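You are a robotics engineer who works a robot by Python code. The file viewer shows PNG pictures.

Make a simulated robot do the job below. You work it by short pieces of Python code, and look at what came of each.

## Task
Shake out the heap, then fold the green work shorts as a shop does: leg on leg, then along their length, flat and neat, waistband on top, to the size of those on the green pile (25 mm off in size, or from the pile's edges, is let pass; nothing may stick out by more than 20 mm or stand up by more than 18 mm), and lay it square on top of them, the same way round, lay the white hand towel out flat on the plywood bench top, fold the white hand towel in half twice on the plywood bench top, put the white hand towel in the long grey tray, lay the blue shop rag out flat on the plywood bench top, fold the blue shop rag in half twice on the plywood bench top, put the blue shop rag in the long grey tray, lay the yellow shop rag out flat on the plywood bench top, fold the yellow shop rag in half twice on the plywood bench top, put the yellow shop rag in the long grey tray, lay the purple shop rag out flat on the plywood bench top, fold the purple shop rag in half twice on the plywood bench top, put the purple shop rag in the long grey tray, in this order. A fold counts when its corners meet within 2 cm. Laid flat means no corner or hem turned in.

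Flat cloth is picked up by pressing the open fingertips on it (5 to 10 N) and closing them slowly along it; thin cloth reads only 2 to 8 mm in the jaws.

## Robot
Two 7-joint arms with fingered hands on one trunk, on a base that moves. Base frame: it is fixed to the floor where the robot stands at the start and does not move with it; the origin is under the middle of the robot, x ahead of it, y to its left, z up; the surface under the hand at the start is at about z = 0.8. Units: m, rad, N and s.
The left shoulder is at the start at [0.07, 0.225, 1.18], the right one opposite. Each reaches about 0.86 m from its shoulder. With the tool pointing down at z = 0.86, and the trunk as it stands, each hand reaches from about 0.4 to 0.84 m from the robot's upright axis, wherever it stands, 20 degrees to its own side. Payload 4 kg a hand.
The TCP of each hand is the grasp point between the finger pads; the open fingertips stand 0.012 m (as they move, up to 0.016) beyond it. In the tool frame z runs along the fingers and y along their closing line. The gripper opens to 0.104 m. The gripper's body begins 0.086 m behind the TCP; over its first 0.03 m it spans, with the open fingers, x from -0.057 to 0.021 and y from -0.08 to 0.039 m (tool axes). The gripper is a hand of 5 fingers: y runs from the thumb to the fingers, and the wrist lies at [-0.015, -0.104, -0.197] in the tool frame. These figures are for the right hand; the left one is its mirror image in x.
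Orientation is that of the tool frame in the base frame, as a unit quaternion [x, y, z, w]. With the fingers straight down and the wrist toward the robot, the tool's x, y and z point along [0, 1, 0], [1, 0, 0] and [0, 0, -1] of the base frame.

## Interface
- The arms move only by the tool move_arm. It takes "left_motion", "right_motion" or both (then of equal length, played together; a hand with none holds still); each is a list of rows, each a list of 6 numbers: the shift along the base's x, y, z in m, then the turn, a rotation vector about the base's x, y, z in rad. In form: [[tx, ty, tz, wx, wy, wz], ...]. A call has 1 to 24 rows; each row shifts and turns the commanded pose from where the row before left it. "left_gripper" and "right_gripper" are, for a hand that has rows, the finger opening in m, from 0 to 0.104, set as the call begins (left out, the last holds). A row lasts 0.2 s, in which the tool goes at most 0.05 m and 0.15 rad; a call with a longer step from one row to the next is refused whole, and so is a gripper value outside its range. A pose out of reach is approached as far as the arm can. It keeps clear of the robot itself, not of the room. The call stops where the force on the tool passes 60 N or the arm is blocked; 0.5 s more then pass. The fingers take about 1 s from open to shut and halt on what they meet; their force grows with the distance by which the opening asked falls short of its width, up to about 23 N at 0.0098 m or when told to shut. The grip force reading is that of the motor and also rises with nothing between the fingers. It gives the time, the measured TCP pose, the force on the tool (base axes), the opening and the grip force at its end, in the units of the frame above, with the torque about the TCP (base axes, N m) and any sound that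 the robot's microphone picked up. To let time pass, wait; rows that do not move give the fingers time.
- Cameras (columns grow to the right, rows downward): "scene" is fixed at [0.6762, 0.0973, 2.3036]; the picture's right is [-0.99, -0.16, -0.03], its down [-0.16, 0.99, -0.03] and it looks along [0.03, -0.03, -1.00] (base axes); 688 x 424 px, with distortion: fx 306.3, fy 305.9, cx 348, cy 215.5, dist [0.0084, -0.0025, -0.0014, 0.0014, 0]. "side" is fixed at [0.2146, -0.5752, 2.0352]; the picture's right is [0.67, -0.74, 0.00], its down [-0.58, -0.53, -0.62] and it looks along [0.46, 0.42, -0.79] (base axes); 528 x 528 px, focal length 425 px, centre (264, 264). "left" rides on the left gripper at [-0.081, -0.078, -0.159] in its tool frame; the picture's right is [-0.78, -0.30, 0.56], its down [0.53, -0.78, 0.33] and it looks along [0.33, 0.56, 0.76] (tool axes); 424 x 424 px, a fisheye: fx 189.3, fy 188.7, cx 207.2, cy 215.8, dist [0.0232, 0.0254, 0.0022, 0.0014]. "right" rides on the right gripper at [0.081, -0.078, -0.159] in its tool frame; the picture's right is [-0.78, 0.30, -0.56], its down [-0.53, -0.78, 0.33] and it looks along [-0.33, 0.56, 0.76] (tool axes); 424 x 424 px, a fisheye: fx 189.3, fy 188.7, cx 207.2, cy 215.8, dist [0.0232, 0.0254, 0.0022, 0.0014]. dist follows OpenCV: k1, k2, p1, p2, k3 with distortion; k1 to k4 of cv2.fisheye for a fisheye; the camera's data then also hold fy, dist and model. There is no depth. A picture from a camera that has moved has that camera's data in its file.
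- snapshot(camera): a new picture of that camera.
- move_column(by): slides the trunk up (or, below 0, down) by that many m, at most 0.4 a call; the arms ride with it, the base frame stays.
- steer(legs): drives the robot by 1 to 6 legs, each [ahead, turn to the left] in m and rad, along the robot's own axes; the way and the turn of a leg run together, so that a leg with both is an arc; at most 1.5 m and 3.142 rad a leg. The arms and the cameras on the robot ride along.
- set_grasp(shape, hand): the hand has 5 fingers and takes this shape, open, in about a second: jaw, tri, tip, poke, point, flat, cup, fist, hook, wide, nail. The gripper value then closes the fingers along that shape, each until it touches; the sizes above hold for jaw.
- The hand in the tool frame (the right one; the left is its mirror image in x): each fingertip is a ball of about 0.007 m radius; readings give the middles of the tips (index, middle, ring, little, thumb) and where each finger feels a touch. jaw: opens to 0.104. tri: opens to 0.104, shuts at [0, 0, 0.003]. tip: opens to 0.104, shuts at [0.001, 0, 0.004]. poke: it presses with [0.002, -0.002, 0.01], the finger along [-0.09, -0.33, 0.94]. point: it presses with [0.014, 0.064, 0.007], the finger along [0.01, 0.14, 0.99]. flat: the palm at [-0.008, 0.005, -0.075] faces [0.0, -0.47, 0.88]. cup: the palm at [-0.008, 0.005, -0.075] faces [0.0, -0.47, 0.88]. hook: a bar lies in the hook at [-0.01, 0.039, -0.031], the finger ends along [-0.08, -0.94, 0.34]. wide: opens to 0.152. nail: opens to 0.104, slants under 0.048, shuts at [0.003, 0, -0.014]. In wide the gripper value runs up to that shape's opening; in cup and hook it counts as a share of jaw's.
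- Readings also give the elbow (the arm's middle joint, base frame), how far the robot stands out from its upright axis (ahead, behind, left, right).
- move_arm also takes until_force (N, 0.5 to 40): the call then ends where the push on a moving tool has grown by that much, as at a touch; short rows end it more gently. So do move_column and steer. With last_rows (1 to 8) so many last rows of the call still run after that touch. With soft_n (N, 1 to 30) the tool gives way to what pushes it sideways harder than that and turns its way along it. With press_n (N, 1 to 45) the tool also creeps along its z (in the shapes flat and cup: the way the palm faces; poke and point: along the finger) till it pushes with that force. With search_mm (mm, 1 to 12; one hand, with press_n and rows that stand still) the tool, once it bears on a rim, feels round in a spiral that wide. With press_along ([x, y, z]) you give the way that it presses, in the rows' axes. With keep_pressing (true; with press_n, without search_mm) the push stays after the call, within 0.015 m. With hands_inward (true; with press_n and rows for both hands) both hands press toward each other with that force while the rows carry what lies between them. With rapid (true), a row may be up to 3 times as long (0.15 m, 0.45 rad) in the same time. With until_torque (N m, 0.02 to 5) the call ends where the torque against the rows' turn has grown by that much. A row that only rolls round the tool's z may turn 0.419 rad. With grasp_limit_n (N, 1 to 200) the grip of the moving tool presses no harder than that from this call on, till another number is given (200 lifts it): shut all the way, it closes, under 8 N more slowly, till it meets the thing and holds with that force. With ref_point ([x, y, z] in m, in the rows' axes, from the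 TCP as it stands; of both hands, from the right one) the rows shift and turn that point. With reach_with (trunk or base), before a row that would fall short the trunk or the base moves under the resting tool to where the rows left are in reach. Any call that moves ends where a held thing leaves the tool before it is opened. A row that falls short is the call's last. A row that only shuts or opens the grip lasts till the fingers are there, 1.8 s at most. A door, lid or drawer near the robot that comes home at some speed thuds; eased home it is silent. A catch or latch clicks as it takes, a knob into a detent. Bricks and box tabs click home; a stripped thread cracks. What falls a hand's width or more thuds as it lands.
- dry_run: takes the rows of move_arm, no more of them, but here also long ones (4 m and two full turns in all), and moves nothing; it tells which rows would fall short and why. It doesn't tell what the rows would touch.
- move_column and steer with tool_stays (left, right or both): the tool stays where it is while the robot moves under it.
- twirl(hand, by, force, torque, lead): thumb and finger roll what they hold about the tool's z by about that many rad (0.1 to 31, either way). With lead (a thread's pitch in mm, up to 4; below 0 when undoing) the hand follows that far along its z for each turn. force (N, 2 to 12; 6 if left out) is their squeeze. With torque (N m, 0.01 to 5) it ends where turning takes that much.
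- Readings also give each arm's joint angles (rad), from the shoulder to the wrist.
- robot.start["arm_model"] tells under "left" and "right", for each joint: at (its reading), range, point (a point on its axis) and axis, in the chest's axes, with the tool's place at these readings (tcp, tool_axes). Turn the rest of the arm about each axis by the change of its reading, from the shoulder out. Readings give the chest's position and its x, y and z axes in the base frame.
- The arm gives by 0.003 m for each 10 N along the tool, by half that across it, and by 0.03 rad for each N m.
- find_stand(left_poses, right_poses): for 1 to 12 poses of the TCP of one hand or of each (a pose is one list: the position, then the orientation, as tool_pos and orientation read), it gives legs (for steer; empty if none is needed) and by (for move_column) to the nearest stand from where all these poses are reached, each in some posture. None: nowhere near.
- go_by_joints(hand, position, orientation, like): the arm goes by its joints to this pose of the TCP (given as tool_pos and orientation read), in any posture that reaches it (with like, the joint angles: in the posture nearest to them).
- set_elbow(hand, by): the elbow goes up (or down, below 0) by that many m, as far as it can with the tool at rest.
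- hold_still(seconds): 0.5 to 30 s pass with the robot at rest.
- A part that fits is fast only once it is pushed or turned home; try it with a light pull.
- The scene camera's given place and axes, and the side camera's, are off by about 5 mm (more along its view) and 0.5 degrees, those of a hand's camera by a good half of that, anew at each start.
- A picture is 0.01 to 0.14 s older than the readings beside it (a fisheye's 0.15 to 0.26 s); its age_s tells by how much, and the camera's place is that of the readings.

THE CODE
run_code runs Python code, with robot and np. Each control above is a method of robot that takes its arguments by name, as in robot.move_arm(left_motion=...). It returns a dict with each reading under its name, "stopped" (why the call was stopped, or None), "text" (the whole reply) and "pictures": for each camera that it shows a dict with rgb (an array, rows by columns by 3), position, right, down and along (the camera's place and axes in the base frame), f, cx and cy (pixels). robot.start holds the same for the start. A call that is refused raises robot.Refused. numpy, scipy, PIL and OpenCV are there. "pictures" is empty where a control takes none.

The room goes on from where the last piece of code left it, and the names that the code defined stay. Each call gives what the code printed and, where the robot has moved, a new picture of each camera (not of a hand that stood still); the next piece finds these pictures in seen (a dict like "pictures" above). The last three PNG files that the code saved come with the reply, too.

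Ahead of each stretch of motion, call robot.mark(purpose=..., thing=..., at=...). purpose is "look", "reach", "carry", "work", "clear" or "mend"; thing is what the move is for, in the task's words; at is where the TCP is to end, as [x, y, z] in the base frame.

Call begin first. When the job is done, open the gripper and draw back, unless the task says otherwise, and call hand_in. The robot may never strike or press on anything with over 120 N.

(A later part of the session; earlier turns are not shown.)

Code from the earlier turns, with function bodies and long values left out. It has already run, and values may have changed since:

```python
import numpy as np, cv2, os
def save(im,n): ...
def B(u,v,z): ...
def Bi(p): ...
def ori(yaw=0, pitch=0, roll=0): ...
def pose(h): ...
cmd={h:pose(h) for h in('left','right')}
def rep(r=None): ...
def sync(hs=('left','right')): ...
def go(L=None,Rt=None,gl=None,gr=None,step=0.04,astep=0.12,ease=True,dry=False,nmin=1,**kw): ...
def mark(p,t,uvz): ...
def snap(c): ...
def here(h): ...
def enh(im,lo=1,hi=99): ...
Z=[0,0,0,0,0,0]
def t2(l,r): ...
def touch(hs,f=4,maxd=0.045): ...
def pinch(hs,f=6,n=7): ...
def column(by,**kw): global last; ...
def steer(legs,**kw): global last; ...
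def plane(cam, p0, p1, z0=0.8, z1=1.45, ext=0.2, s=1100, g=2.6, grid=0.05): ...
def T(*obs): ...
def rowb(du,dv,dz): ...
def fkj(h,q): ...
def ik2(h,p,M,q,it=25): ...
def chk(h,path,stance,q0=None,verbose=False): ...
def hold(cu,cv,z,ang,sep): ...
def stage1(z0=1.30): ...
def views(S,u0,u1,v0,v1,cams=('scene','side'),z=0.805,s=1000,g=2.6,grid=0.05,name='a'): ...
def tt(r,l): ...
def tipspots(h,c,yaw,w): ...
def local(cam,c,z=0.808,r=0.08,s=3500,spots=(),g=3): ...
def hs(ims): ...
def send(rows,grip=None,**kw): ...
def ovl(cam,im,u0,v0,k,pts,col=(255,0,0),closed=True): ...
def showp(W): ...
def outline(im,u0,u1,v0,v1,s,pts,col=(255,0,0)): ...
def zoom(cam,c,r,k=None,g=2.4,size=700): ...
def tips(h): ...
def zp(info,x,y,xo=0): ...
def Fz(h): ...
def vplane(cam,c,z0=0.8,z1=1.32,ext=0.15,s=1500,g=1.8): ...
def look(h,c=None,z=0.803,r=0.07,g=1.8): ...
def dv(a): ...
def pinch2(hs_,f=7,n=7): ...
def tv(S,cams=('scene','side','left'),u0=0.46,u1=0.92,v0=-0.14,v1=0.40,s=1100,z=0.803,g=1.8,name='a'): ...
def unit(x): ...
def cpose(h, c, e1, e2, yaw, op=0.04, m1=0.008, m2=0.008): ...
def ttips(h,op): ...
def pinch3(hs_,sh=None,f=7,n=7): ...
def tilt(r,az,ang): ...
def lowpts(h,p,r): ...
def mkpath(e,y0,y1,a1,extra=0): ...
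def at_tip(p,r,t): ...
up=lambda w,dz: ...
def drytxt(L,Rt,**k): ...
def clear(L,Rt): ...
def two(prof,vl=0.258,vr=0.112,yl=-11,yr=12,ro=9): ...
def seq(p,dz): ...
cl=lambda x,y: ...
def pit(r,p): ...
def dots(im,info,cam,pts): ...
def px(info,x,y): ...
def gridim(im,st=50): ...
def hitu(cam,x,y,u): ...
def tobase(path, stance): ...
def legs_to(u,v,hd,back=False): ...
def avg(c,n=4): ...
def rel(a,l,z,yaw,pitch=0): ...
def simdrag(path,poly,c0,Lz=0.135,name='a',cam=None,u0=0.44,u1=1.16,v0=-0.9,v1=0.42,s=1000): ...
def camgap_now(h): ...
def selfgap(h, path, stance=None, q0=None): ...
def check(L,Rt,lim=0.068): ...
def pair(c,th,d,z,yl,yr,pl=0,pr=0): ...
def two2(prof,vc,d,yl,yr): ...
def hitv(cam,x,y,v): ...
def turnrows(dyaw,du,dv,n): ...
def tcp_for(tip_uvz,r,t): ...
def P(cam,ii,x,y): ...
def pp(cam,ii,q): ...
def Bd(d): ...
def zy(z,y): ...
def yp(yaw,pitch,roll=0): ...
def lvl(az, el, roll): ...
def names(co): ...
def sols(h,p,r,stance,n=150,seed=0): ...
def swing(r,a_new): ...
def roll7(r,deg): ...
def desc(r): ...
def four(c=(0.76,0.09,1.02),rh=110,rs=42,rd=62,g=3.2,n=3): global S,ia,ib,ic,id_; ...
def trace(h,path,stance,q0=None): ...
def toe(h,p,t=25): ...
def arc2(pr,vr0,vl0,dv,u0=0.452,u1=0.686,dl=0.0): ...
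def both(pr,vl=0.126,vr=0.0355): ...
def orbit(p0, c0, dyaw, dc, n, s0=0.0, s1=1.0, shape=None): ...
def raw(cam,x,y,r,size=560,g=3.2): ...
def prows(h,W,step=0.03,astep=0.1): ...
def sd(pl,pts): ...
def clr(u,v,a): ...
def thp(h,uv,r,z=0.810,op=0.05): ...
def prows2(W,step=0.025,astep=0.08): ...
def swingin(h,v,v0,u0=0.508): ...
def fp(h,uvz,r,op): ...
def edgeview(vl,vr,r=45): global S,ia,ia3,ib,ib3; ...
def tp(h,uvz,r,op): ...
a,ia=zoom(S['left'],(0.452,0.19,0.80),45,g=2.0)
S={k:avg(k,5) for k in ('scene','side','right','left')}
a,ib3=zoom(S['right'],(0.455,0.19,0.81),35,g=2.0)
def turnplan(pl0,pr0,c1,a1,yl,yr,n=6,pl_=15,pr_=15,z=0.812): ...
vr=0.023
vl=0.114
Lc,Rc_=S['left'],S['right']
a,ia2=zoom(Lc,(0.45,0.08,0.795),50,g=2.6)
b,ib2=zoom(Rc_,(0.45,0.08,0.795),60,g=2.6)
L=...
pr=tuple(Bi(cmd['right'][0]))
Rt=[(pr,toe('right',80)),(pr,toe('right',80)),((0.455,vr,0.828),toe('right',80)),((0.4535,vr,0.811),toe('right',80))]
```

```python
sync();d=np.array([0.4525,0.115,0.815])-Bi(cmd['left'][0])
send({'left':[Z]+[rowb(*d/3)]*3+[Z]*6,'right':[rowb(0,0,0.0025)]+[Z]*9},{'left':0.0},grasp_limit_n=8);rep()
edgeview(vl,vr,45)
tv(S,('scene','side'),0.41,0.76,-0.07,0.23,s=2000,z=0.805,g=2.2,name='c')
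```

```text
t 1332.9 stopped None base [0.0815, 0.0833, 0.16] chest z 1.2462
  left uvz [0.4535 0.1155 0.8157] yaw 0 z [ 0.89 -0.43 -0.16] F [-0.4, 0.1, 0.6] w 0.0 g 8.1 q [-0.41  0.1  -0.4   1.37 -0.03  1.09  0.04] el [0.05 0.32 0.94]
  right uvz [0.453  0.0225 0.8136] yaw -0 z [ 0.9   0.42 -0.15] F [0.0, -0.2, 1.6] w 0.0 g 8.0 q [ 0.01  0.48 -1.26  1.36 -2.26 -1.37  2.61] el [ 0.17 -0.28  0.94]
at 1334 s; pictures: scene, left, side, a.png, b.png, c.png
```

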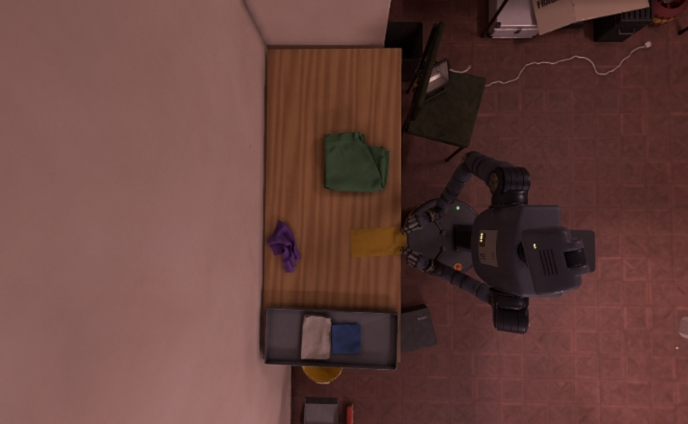

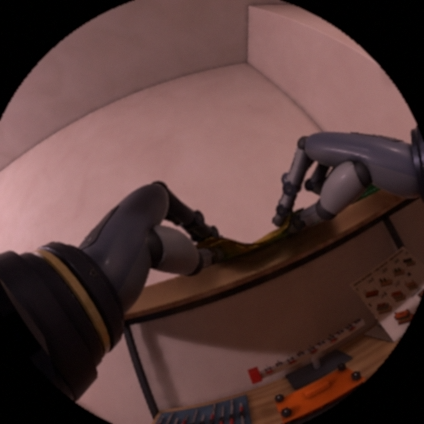

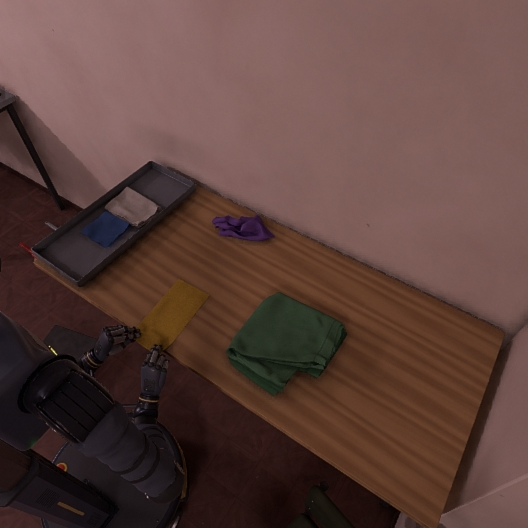

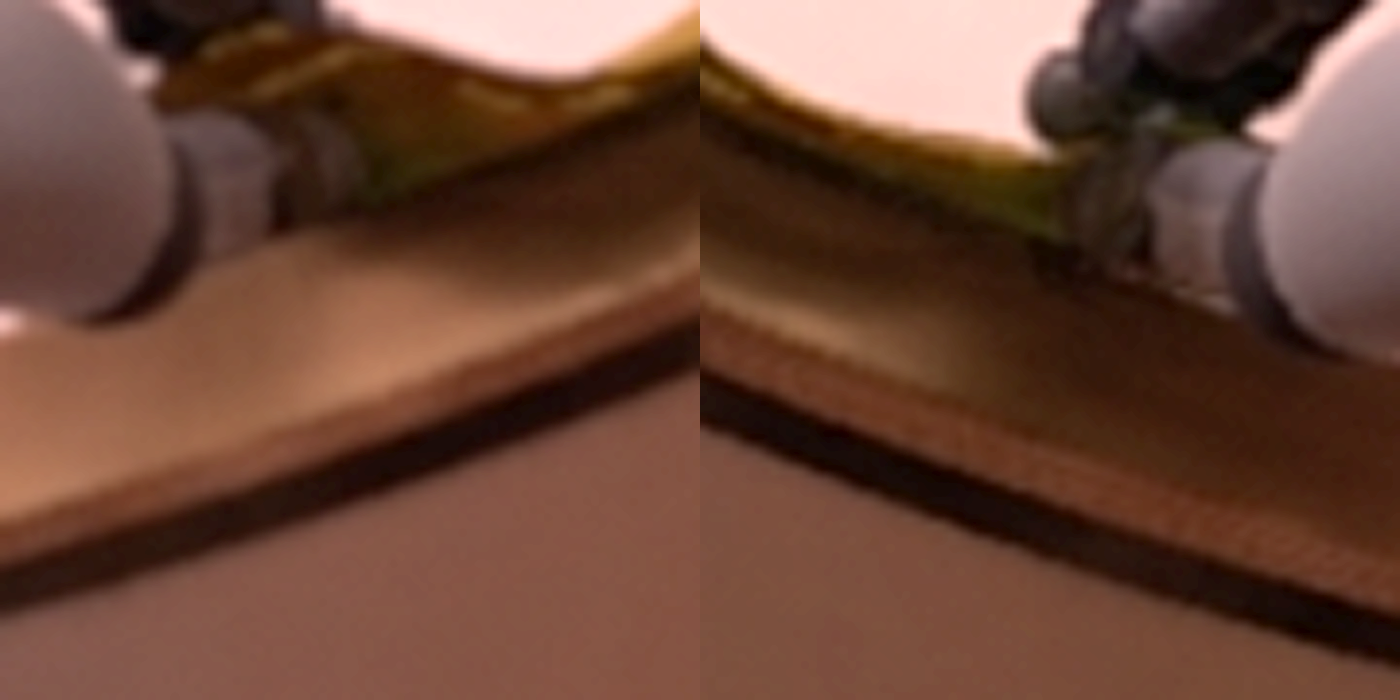

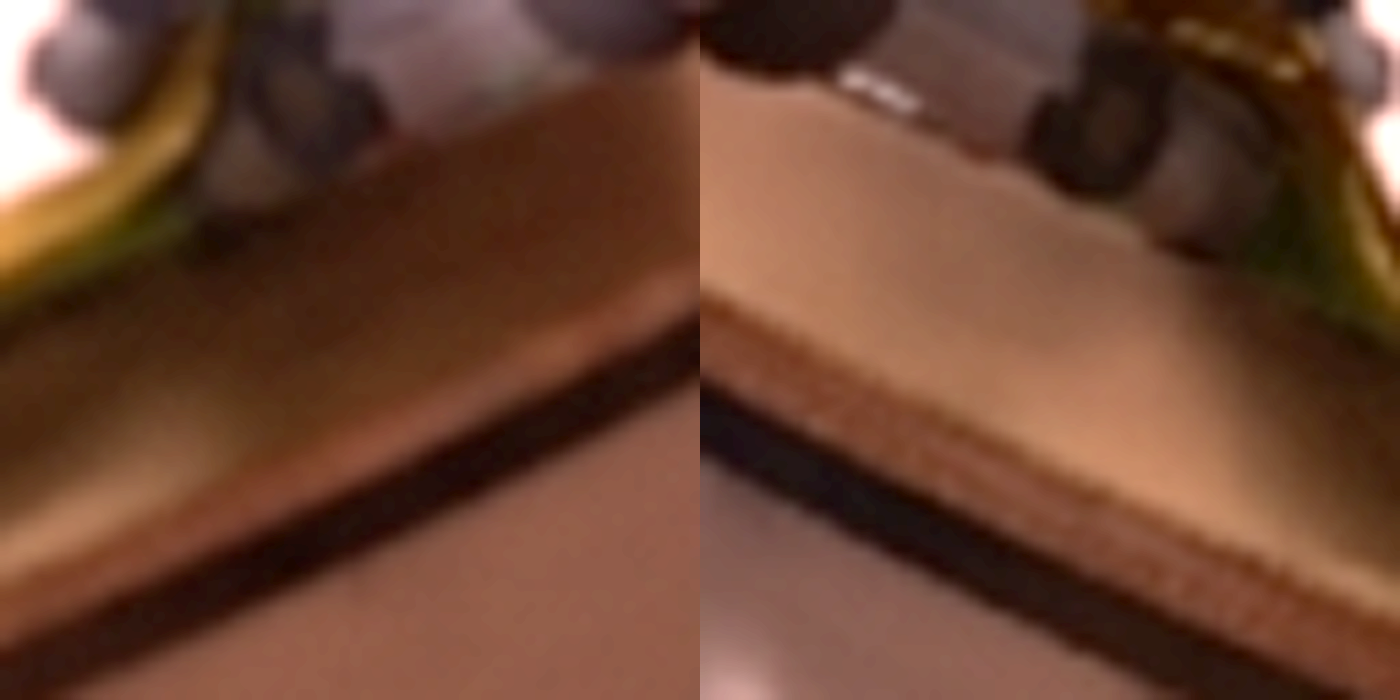

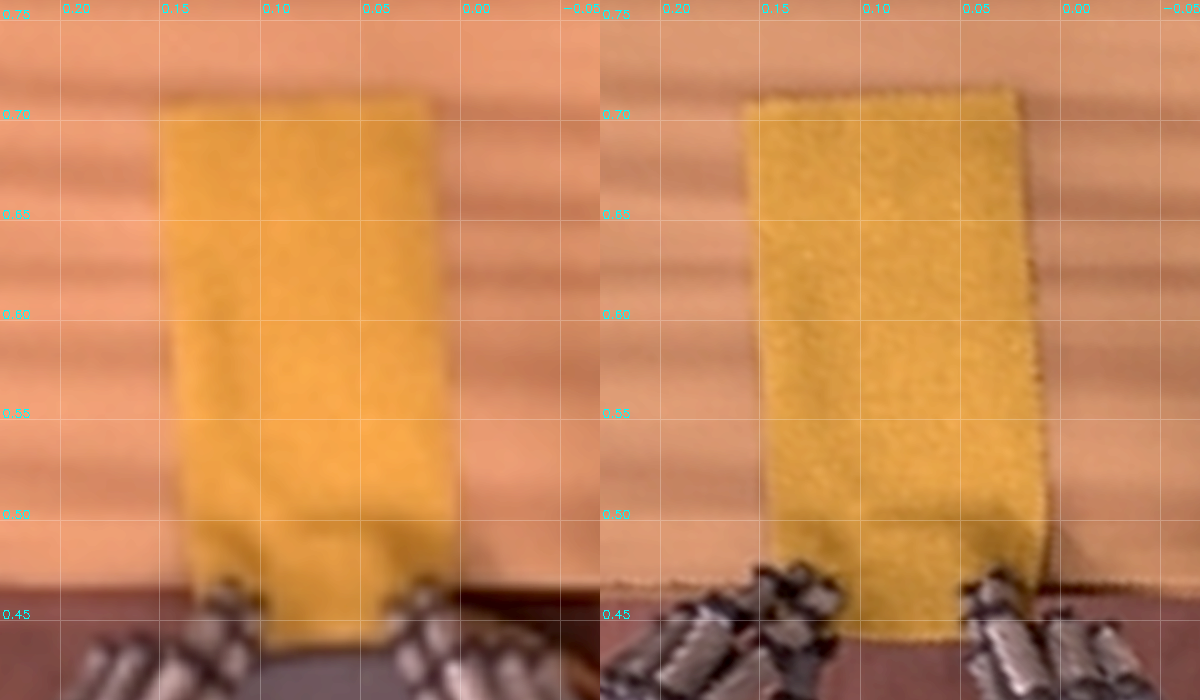

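```python
sync()
arcp=[(0.455,0.832,70),(0.476,0.871,51),(0.52,0.906,25),(0.574,0.919,0),(0.625,0.906,-20),(0.658,0.877,-34),(0.673,0.853,-41)]
L=[((u-0.004*i/6,0.1155+0.0155*(u-0.453)/0.225,z),toe('left',p)) for i,(u,z,p) in enumerate(arcp)]
Rt=[((u+0.004*i/6,0.0225+0.014*(u-0.453)/0.225,z),toe('right',p)) for i,(u,z,p) in enumerate(arcp)]
if check(L,Rt):
    mark('work','yellow shop rag',(0.685,0.131,0.832))
    go(L,Rt,step=0.02,astep=0.1);rep()
    four((0.65,0.08,0.82),90,24,36,g=2.2)
    tv(S,('scene','left','right'),0.53,0.76,-0.03,0.20,s=2000,z=0.806,g=2.2,name='c')
```

```text
every row is in reach | left cam/forearm [0.107, 0.107, 0.107, 0.107, 0.107, 0.107, 0.107] | right cam/forearm [0.107, 0.107, 0.107, 0.107, 0.107, 0.107, 0.107] | hands 0.039
t 1342.1 stopped None base [0.0815, 0.0833, 0.16] chest z 1.2465
  left uvz [0.6691 0.1295 0.8516] yaw 0 z [-0.59 -0.42 -0.69] F [0.2, -0.2, -0.5] w 0.0 g 7.3 q [ 0.81  0.15 -0.58  1.02  0.83 -1.57  0.68] el [0.41 0.34 1.03]
  right uvz [0.6786 0.0365 0.8538] yaw -0 z [-0.59  0.43 -0.68] F [0.5, -0.4, 0.2] w 0.0 g 3.7 q [ 0.94  0.21 -0.9   0.95  1.1  -1.41  0.79] el [ 0.44 -0.2   1.07]
at 1342 s; pictures: scene, right, left, side, a.png, b.png, c.png
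```

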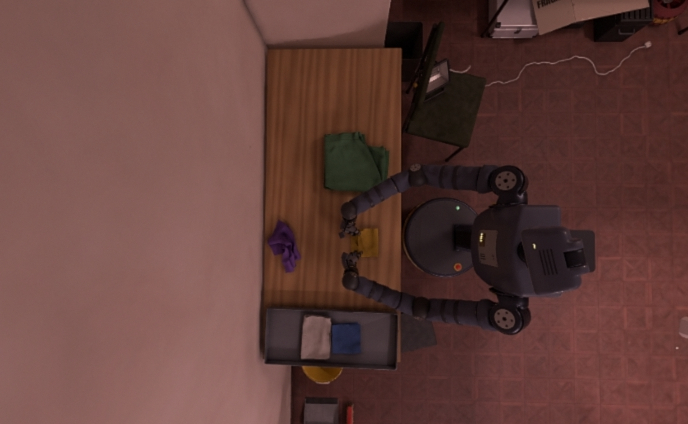

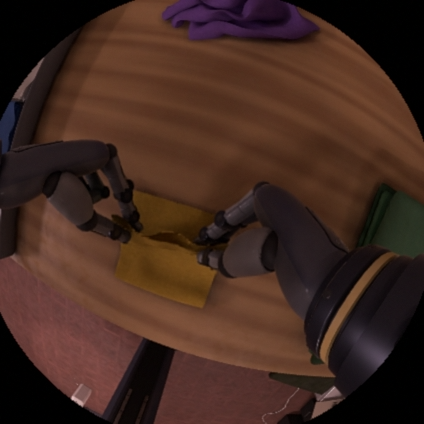

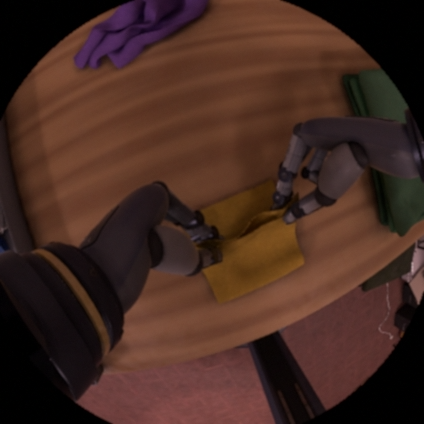

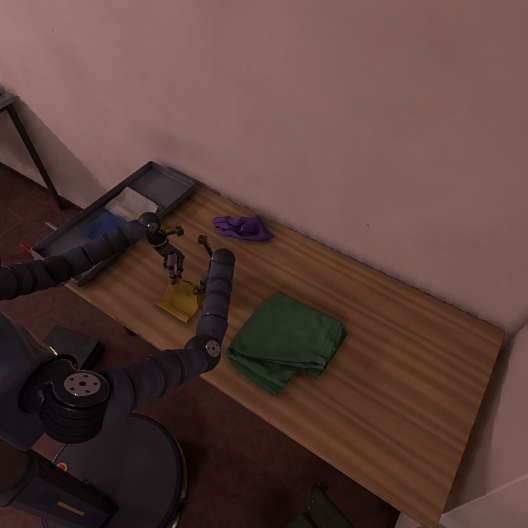

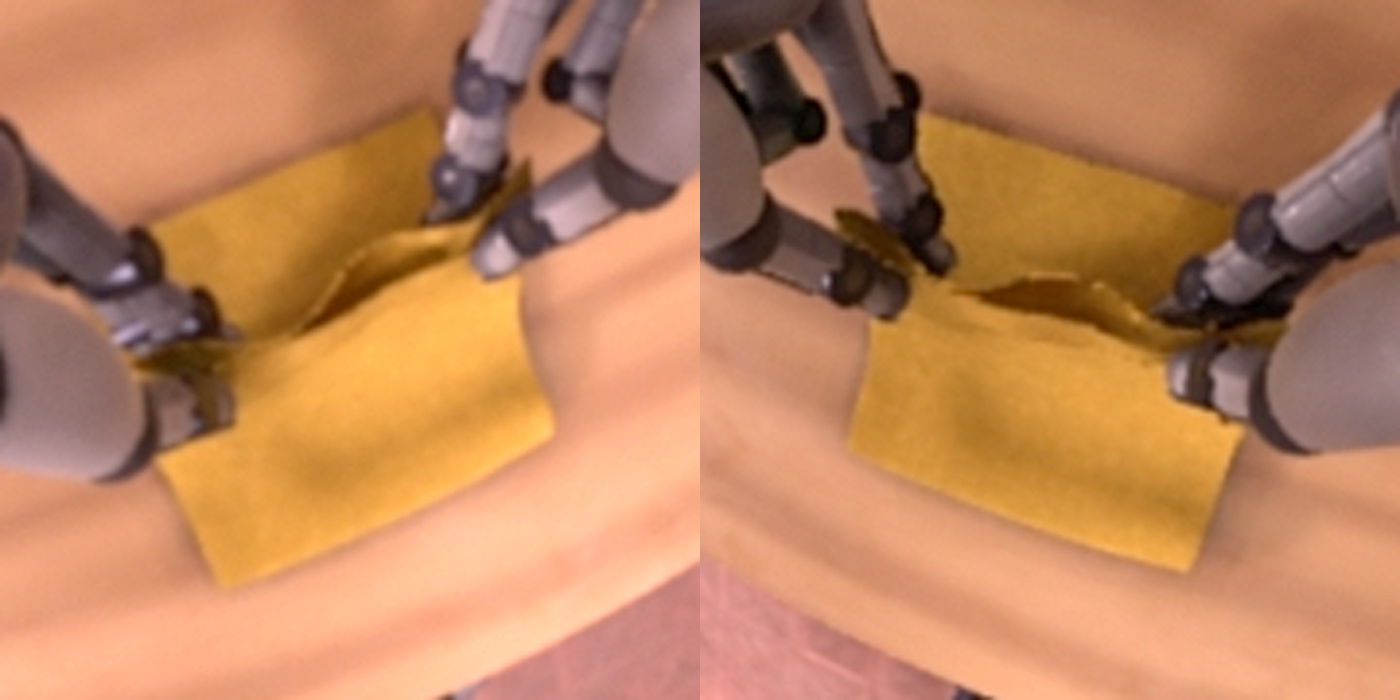

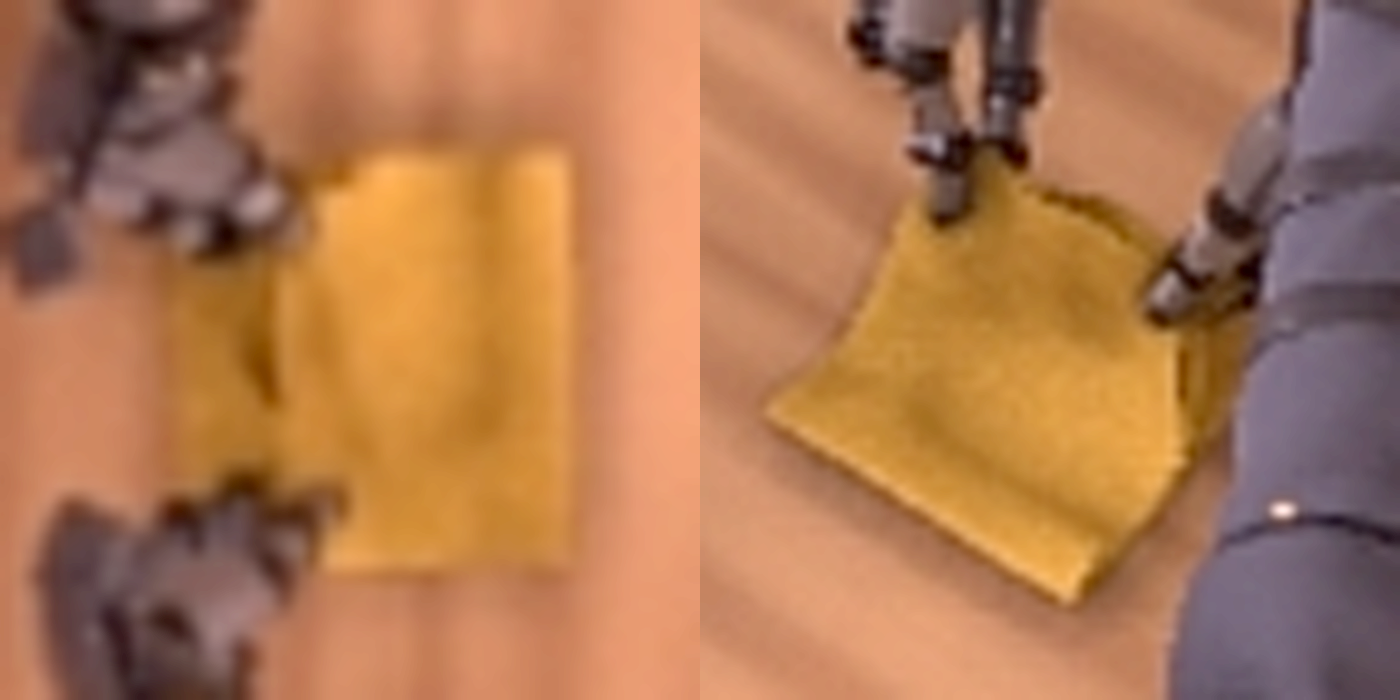

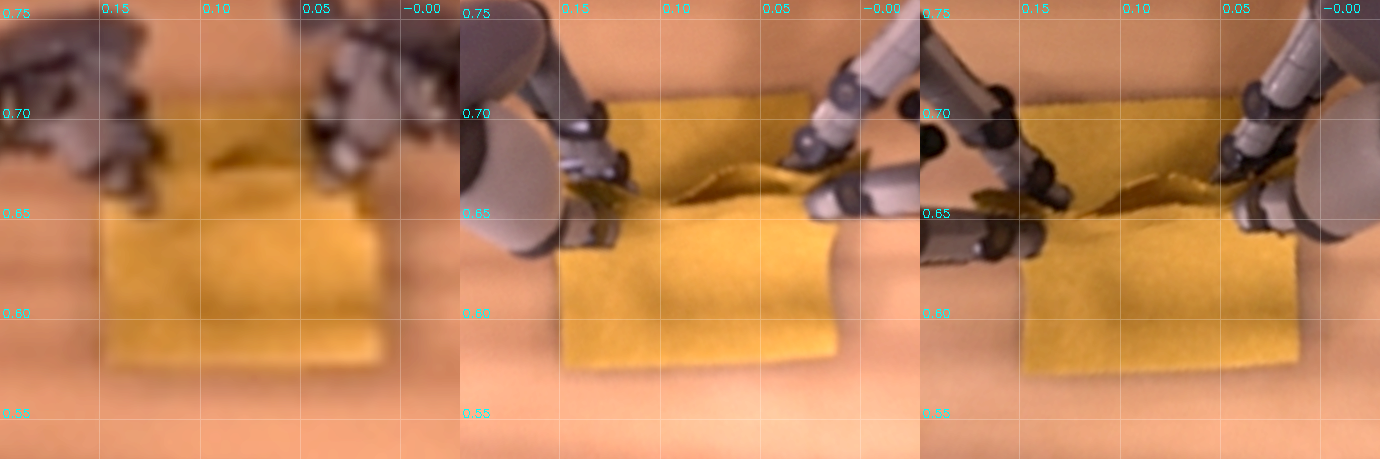

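```python
L=[((0.679,0.1315,0.842),toe('left',-44)),((0.6845,0.132,0.831),toe('left',-46))]
Rt=[((0.685,0.036,0.842),toe('right',-44)),((0.690,0.036,0.831),toe('right',-46))]
go(L,Rt,step=0.008,astep=0.05);rep()
four((0.66,0.08,0.815),80,22,32,g=2.2)
tv(S,('scene','left','right'),0.53,0.76,-0.03,0.20,s=2000,z=0.808,g=2.2,name='c')
```

```text
t 1343.7 stopped None base [0.0815, 0.0833, 0.16] chest z 1.2465
  left uvz [0.6834 0.1322 0.8315] yaw -0 z [-0.65 -0.42 -0.63] F [-0.1, -0.2, 0.1] w 0.0 g 7.7 q [ 0.93  0.06 -0.58  0.68  0.85 -1.51  0.56] el [0.44 0.31 1.06]
  right uvz [0.6907 0.0367 0.8317] yaw -0 z [-0.65  0.43 -0.63] F [0.0, -0.4, -0.6] w 0.0 g 4.2 q [ 1.03  0.08 -0.89  0.58  1.14 -1.4   0.62] el [ 0.45 -0.16  1.09]
at 1344 s; pictures: scene, right, left, side, a.png, b.png, c.png
```

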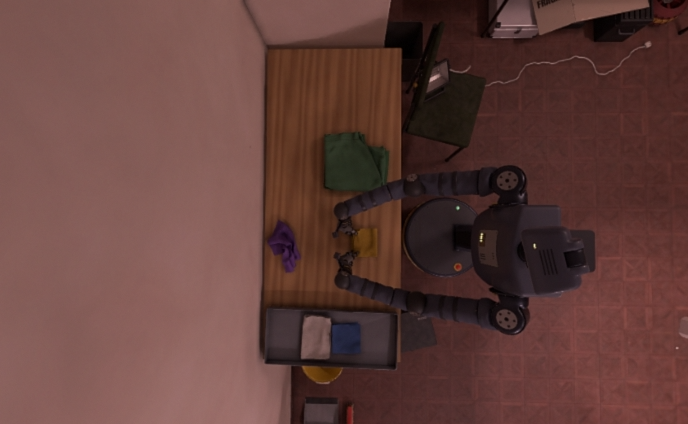

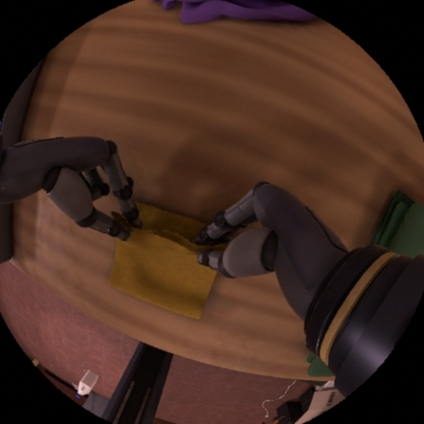

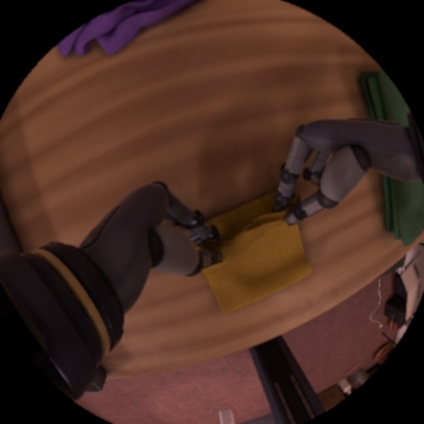

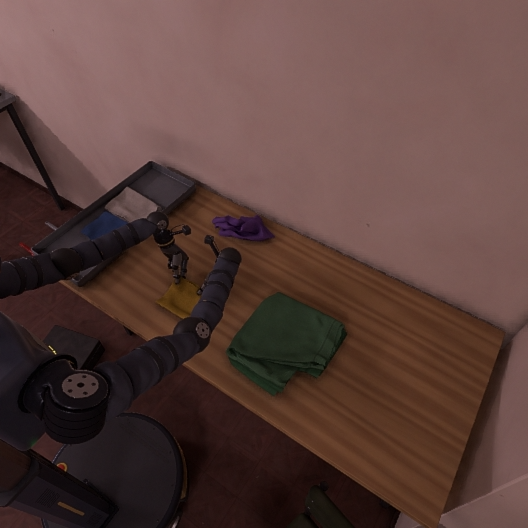

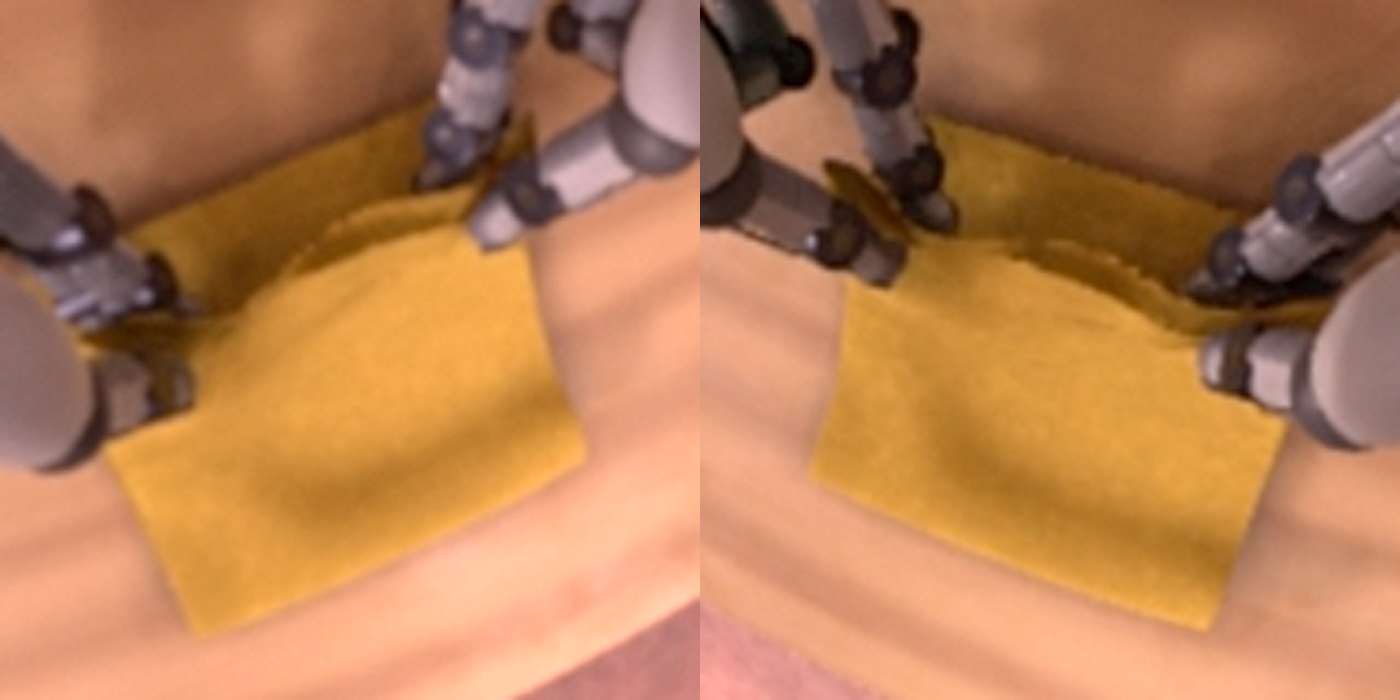

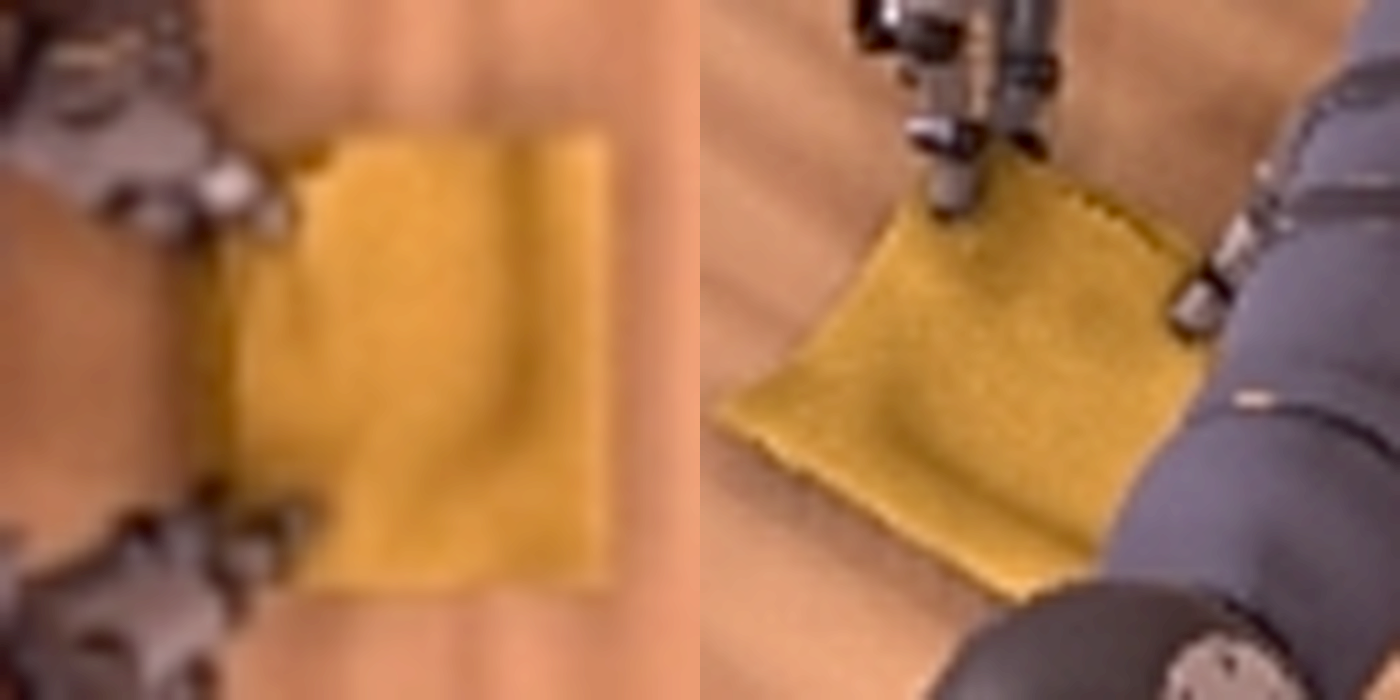

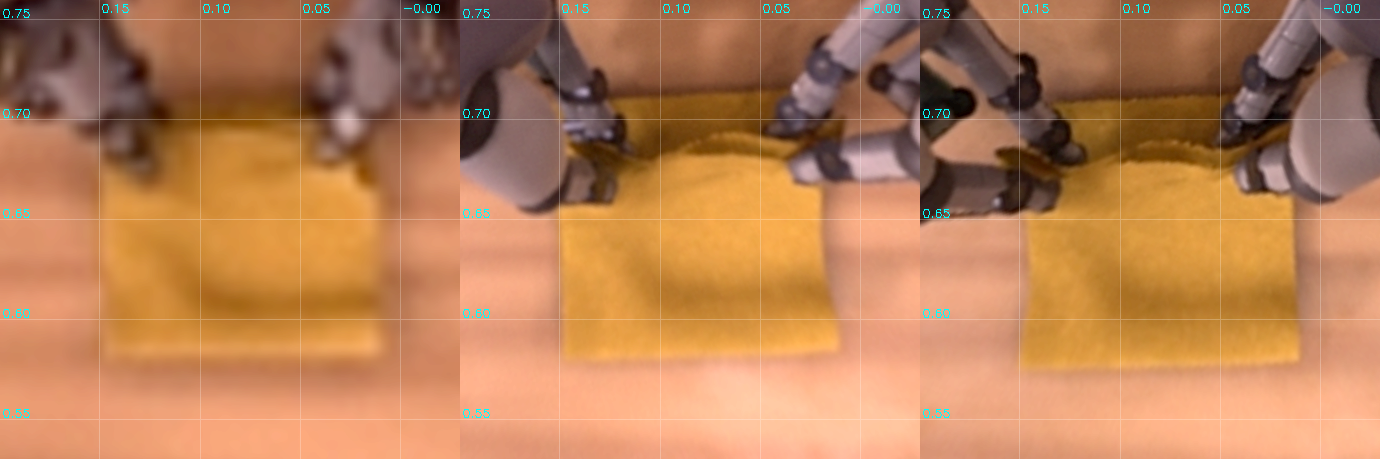

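```python
mark('clear','yellow shop rag',(0.73,0.17,0.90))
send({'left':[rowb(0,0,0.0025)]*2+[Z],'right':[rowb(0,0,0.0025)]*2+[Z]},{'left':0.022,'right':0.022})
L=[((0.702,0.135,0.839),toe('left',-44)),((0.723,0.143,0.849),toe('left',-38)),((0.728,0.18,0.90),toe('left',-15))]
Rt=[((0.707,0.033,0.839),toe('right',-44)),((0.726,0.026,0.849),toe('right',-38)),((0.73,-0.015,0.90),toe('right',-15))]
if check(L,Rt): go(L,Rt,step=0.016,astep=0.09);rep()
four((0.65,0.08,0.81),60,22,30,g=2.2)
tv(S,('scene','left','right'),0.53,0.76,-0.03,0.20,s=2000,z=0.808,g=2.2,name='c')
```

```text
every row is in reach | left cam/forearm [0.107, 0.107, 0.107] | right cam/forearm [0.107, 0.107, 0.107] | hands 0.045
t 1347.1 stopped None base [0.0815, 0.0833, 0.16] chest z 1.2475
  left uvz [0.7274 0.1808 0.8998] yaw -0 z [-0.23 -0.42 -0.88] F [0.1, -0.3, 0.6] w 0.0223 g 0.1 q [ 0.74  0.3  -0.52  1.31  0.74 -1.33  0.6 ] el [0.39 0.39 1.02]
  right uvz [ 0.7301 -0.0129  0.8998] yaw -0 z [-0.23  0.43 -0.87] F [-0.2, 0.8, -0.9] w 0.0227 g 0.1 q [ 0.89  0.43 -0.88  1.3   0.94 -1.16  0.81] el [ 0.41 -0.28  1.07]
at 1347 s; pictures: scene, right, left, side, a.png, b.png, c.png
```

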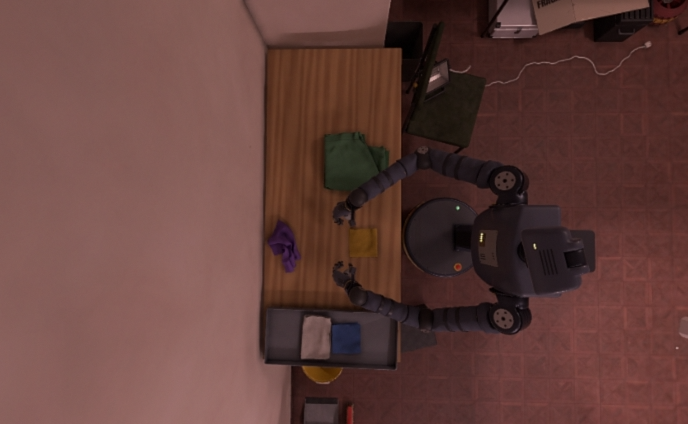

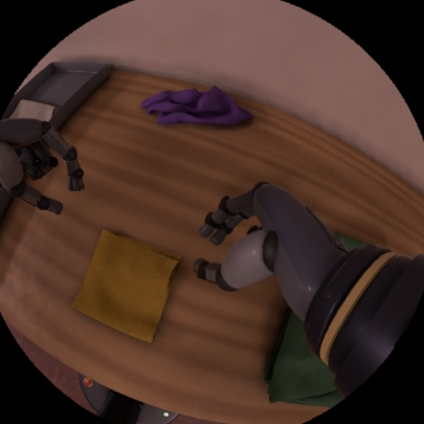

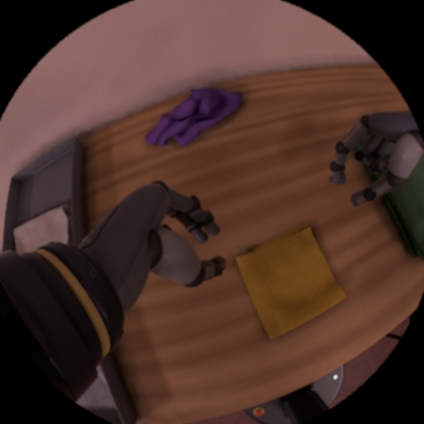

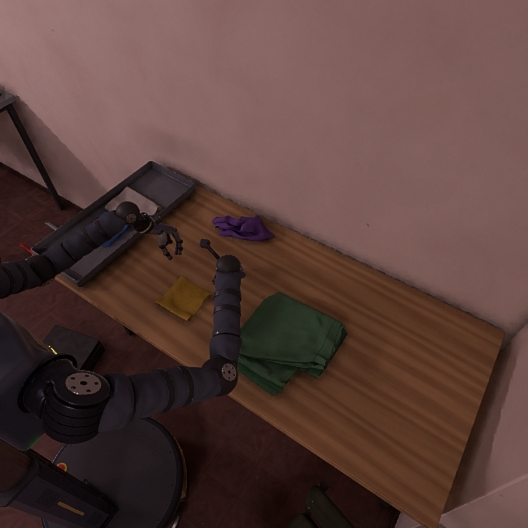

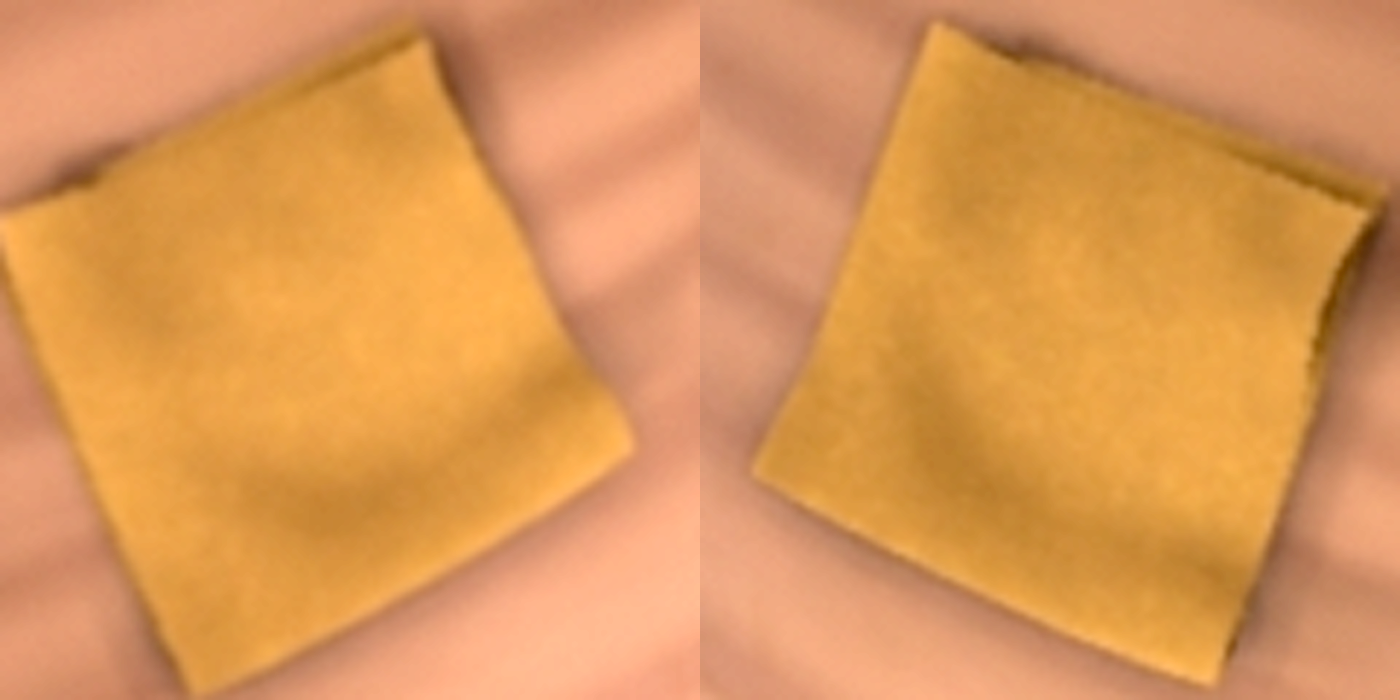

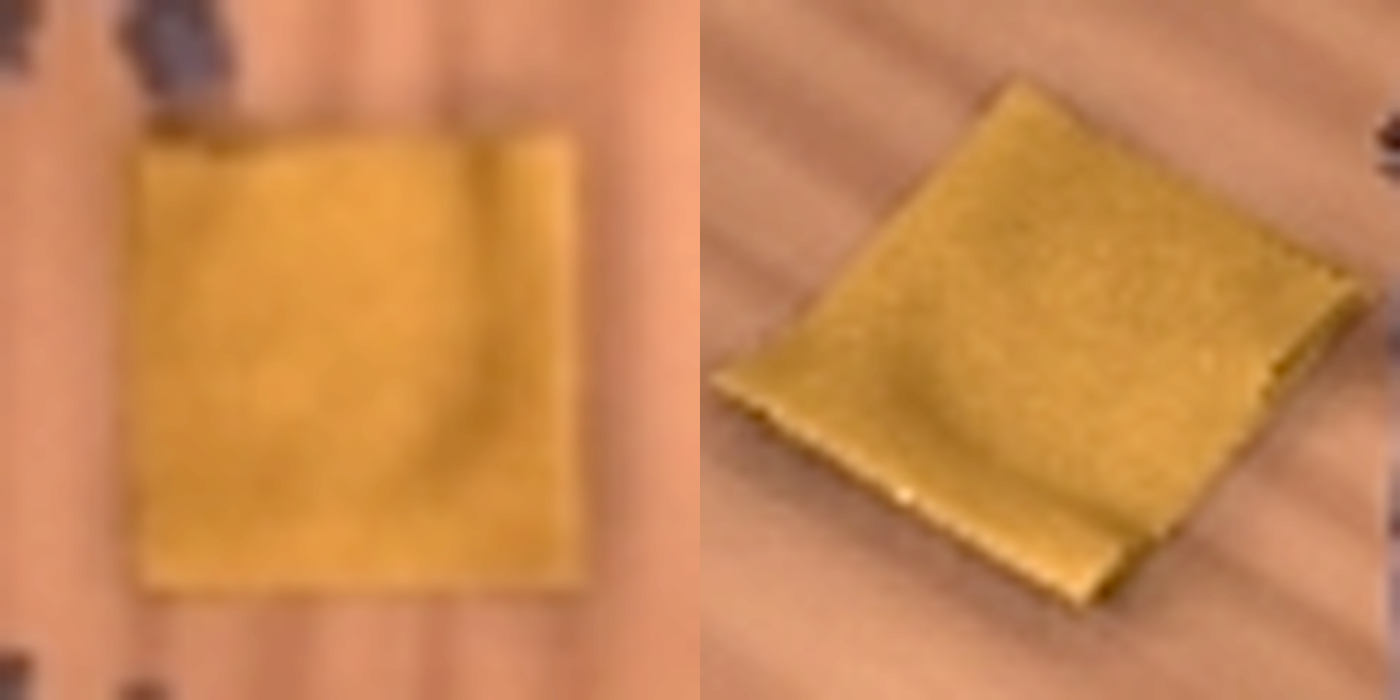

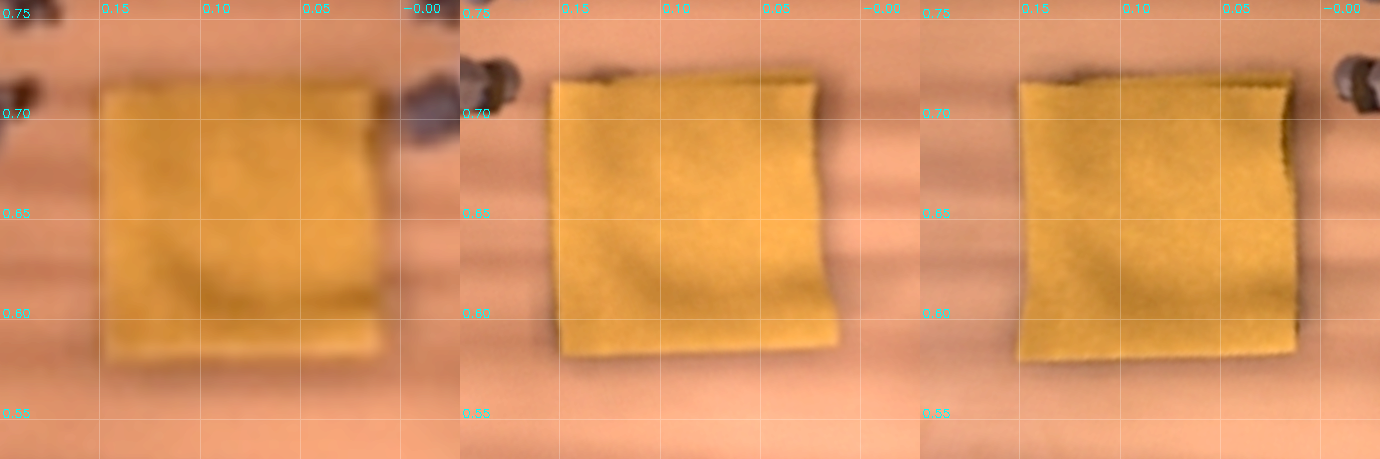

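```python
sync();vg=0.078
Rt=[((0.70,0.02,0.89),ori(25)),((0.665,0.07,0.865),ori(60)),((0.652,0.083,0.84),ori(70)),((0.652,0.083,0.822),ori(70))]
L=[((0.62,0.21,0.92),toe('left',10)),((0.48,0.17,0.89),toe('left',42,15)),((0.425,0.10,0.835),toe('left',72,8)),((0.452,vg,0.808),toe('left',80,5))]
R2=[((0.508,0.083,0.815),ori(70))]
print(check(L,Rt));print(check(L+[L[-1]],Rt+R2))
print(chk('right',Rt+R2,(0.093,0.07,0.6,1.246),verbose=True))
```

```text
every row is in reach | left cam/forearm [0.107, 0.107, 0.107, 0.107] | right cam/forearm [0.107, 0.107, 0.106, 0.106] | hands 0.124
True
every row is in reach | left cam/forearm [0.107, 0.107, 0.107, 0.107, 0.107] | right cam/forearm [0.107, 0.107, 0.106, 0.106, 0.107] | hands 0.017
True
    right [0.7  0.02 0.89] e0.000/0.000 x0.49 m0.85 [ 0.92  0.45 -1.12  1.54  0.66 -1.11  0.57] el [ 0.42 -0.28  1.07] wr [ 0.61 -0.04  1.09]
    right [0.66 0.07 0.86] e0.000/0.000 x0.51 m0.81 [ 0.96  0.41 -1.22  1.42  1.11 -0.92 -0.15] el [ 0.43 -0.27  1.07] wr [ 0.63 -0.03  1.06]
    right [0.65 0.08 0.84] e0.000/0.000 x0.53 m0.77 [ 0.95  0.37 -1.25  1.34  1.24 -0.9  -0.41] el [ 0.43 -0.25  1.07] wr [ 0.63 -0.02  1.04]
    right [0.65 0.08 0.82] e0.000/0.000 x0.53 m0.75 [ 0.93  0.35 -1.25  1.3   1.24 -0.87 -0.44] el [ 0.42 -0.25  1.06] wr [ 0.63 -0.02  1.02]
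    right [0.51 0.08 0.82] e0.000/0.000 x0.42 m0.67 [ 0.75  0.55 -1.33  1.84  0.84 -0.89  0.01] el [ 0.37 -0.31  1.04] wr [ 0.49 -0.02  1.01]
e0.000/0.000 x0.49 m0.85 | e0.000/0.000 x0.51 m0.81 | e0.000/0.000 x0.53 m0.77 | e0.000/0.000 x0.53 m0.75 | e0.000/0.000 x0.42 m0.67
at 1347 s; pictures: scene, side
```

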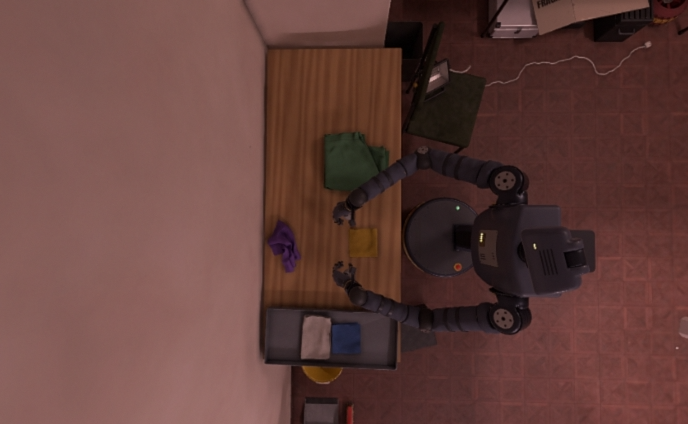

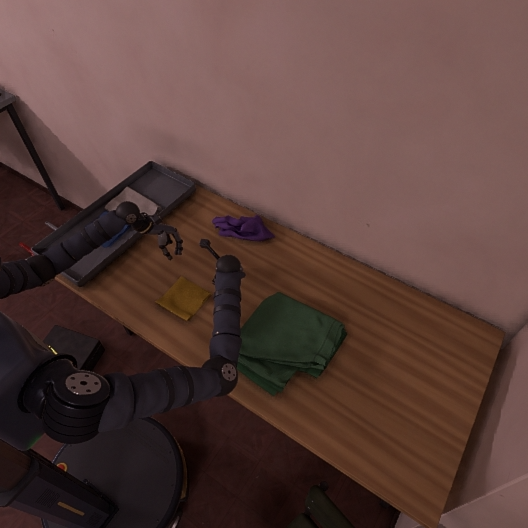

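```python
L[-1]=((0.453,vg,0.815),toe('left',80,5))
mark('reach','yellow shop rag',Rt[-1][0])
go(L,Rt,gl=0.054,gr=0.045,step=0.04,astep=0.14)
send({'right':[Z]*6},press_n=2.5,press_along=[0,0,-1]);print(tips('right').round(4)[[0,1,4]],Fz('right'),tips('left').round(4)[[0,1,4]])
mark('work','yellow shop rag',(0.51,0.083,0.815))
r=prows2({'right':[((0.509,0.083),ori(68))]},step=0.016)
send({'right':np.vstack([r['right'],[Z]])},press_n=2.5,press_along=[0,0,-1]);rep()
four((0.48,0.08,0.805),75,24,32,g=2.2)
```

```text
[[0.655  0.1112 0.813 ]
 [0.6707 0.1065 0.8133]
 [0.642  0.0529 0.8136]] 0.9 [[0.4626 0.0677 0.8492]
 [0.464  0.0841 0.8482]
 [0.4499 0.0757 0.7812]]
t 1356.0 stopped None base [0.0816, 0.0833, 0.16] chest z 1.2467
  left uvz [0.4532 0.0769 0.8161] yaw -1 z [ 0.98 -0.09 -0.17] F [-0.7, -0.1, 0.6] w 0.0534 g 0.0 q [-0.07  0.21 -1.19  1.26 -2.2  -1.45  2.27] el [0.15 0.35 0.92]
  right uvz [0.5084 0.0845 0.8136] yaw 68 z [ 0.  0. -1.] F [1.3, -0.2, 3.7] w 0.0439 g 0.1 q [ 0.68  0.53 -1.26  1.84  0.8  -0.93  0.  ] el [ 0.35 -0.3   1.02]
at 1356 s; pictures: scene, right, left, side, a.png, b.png
```

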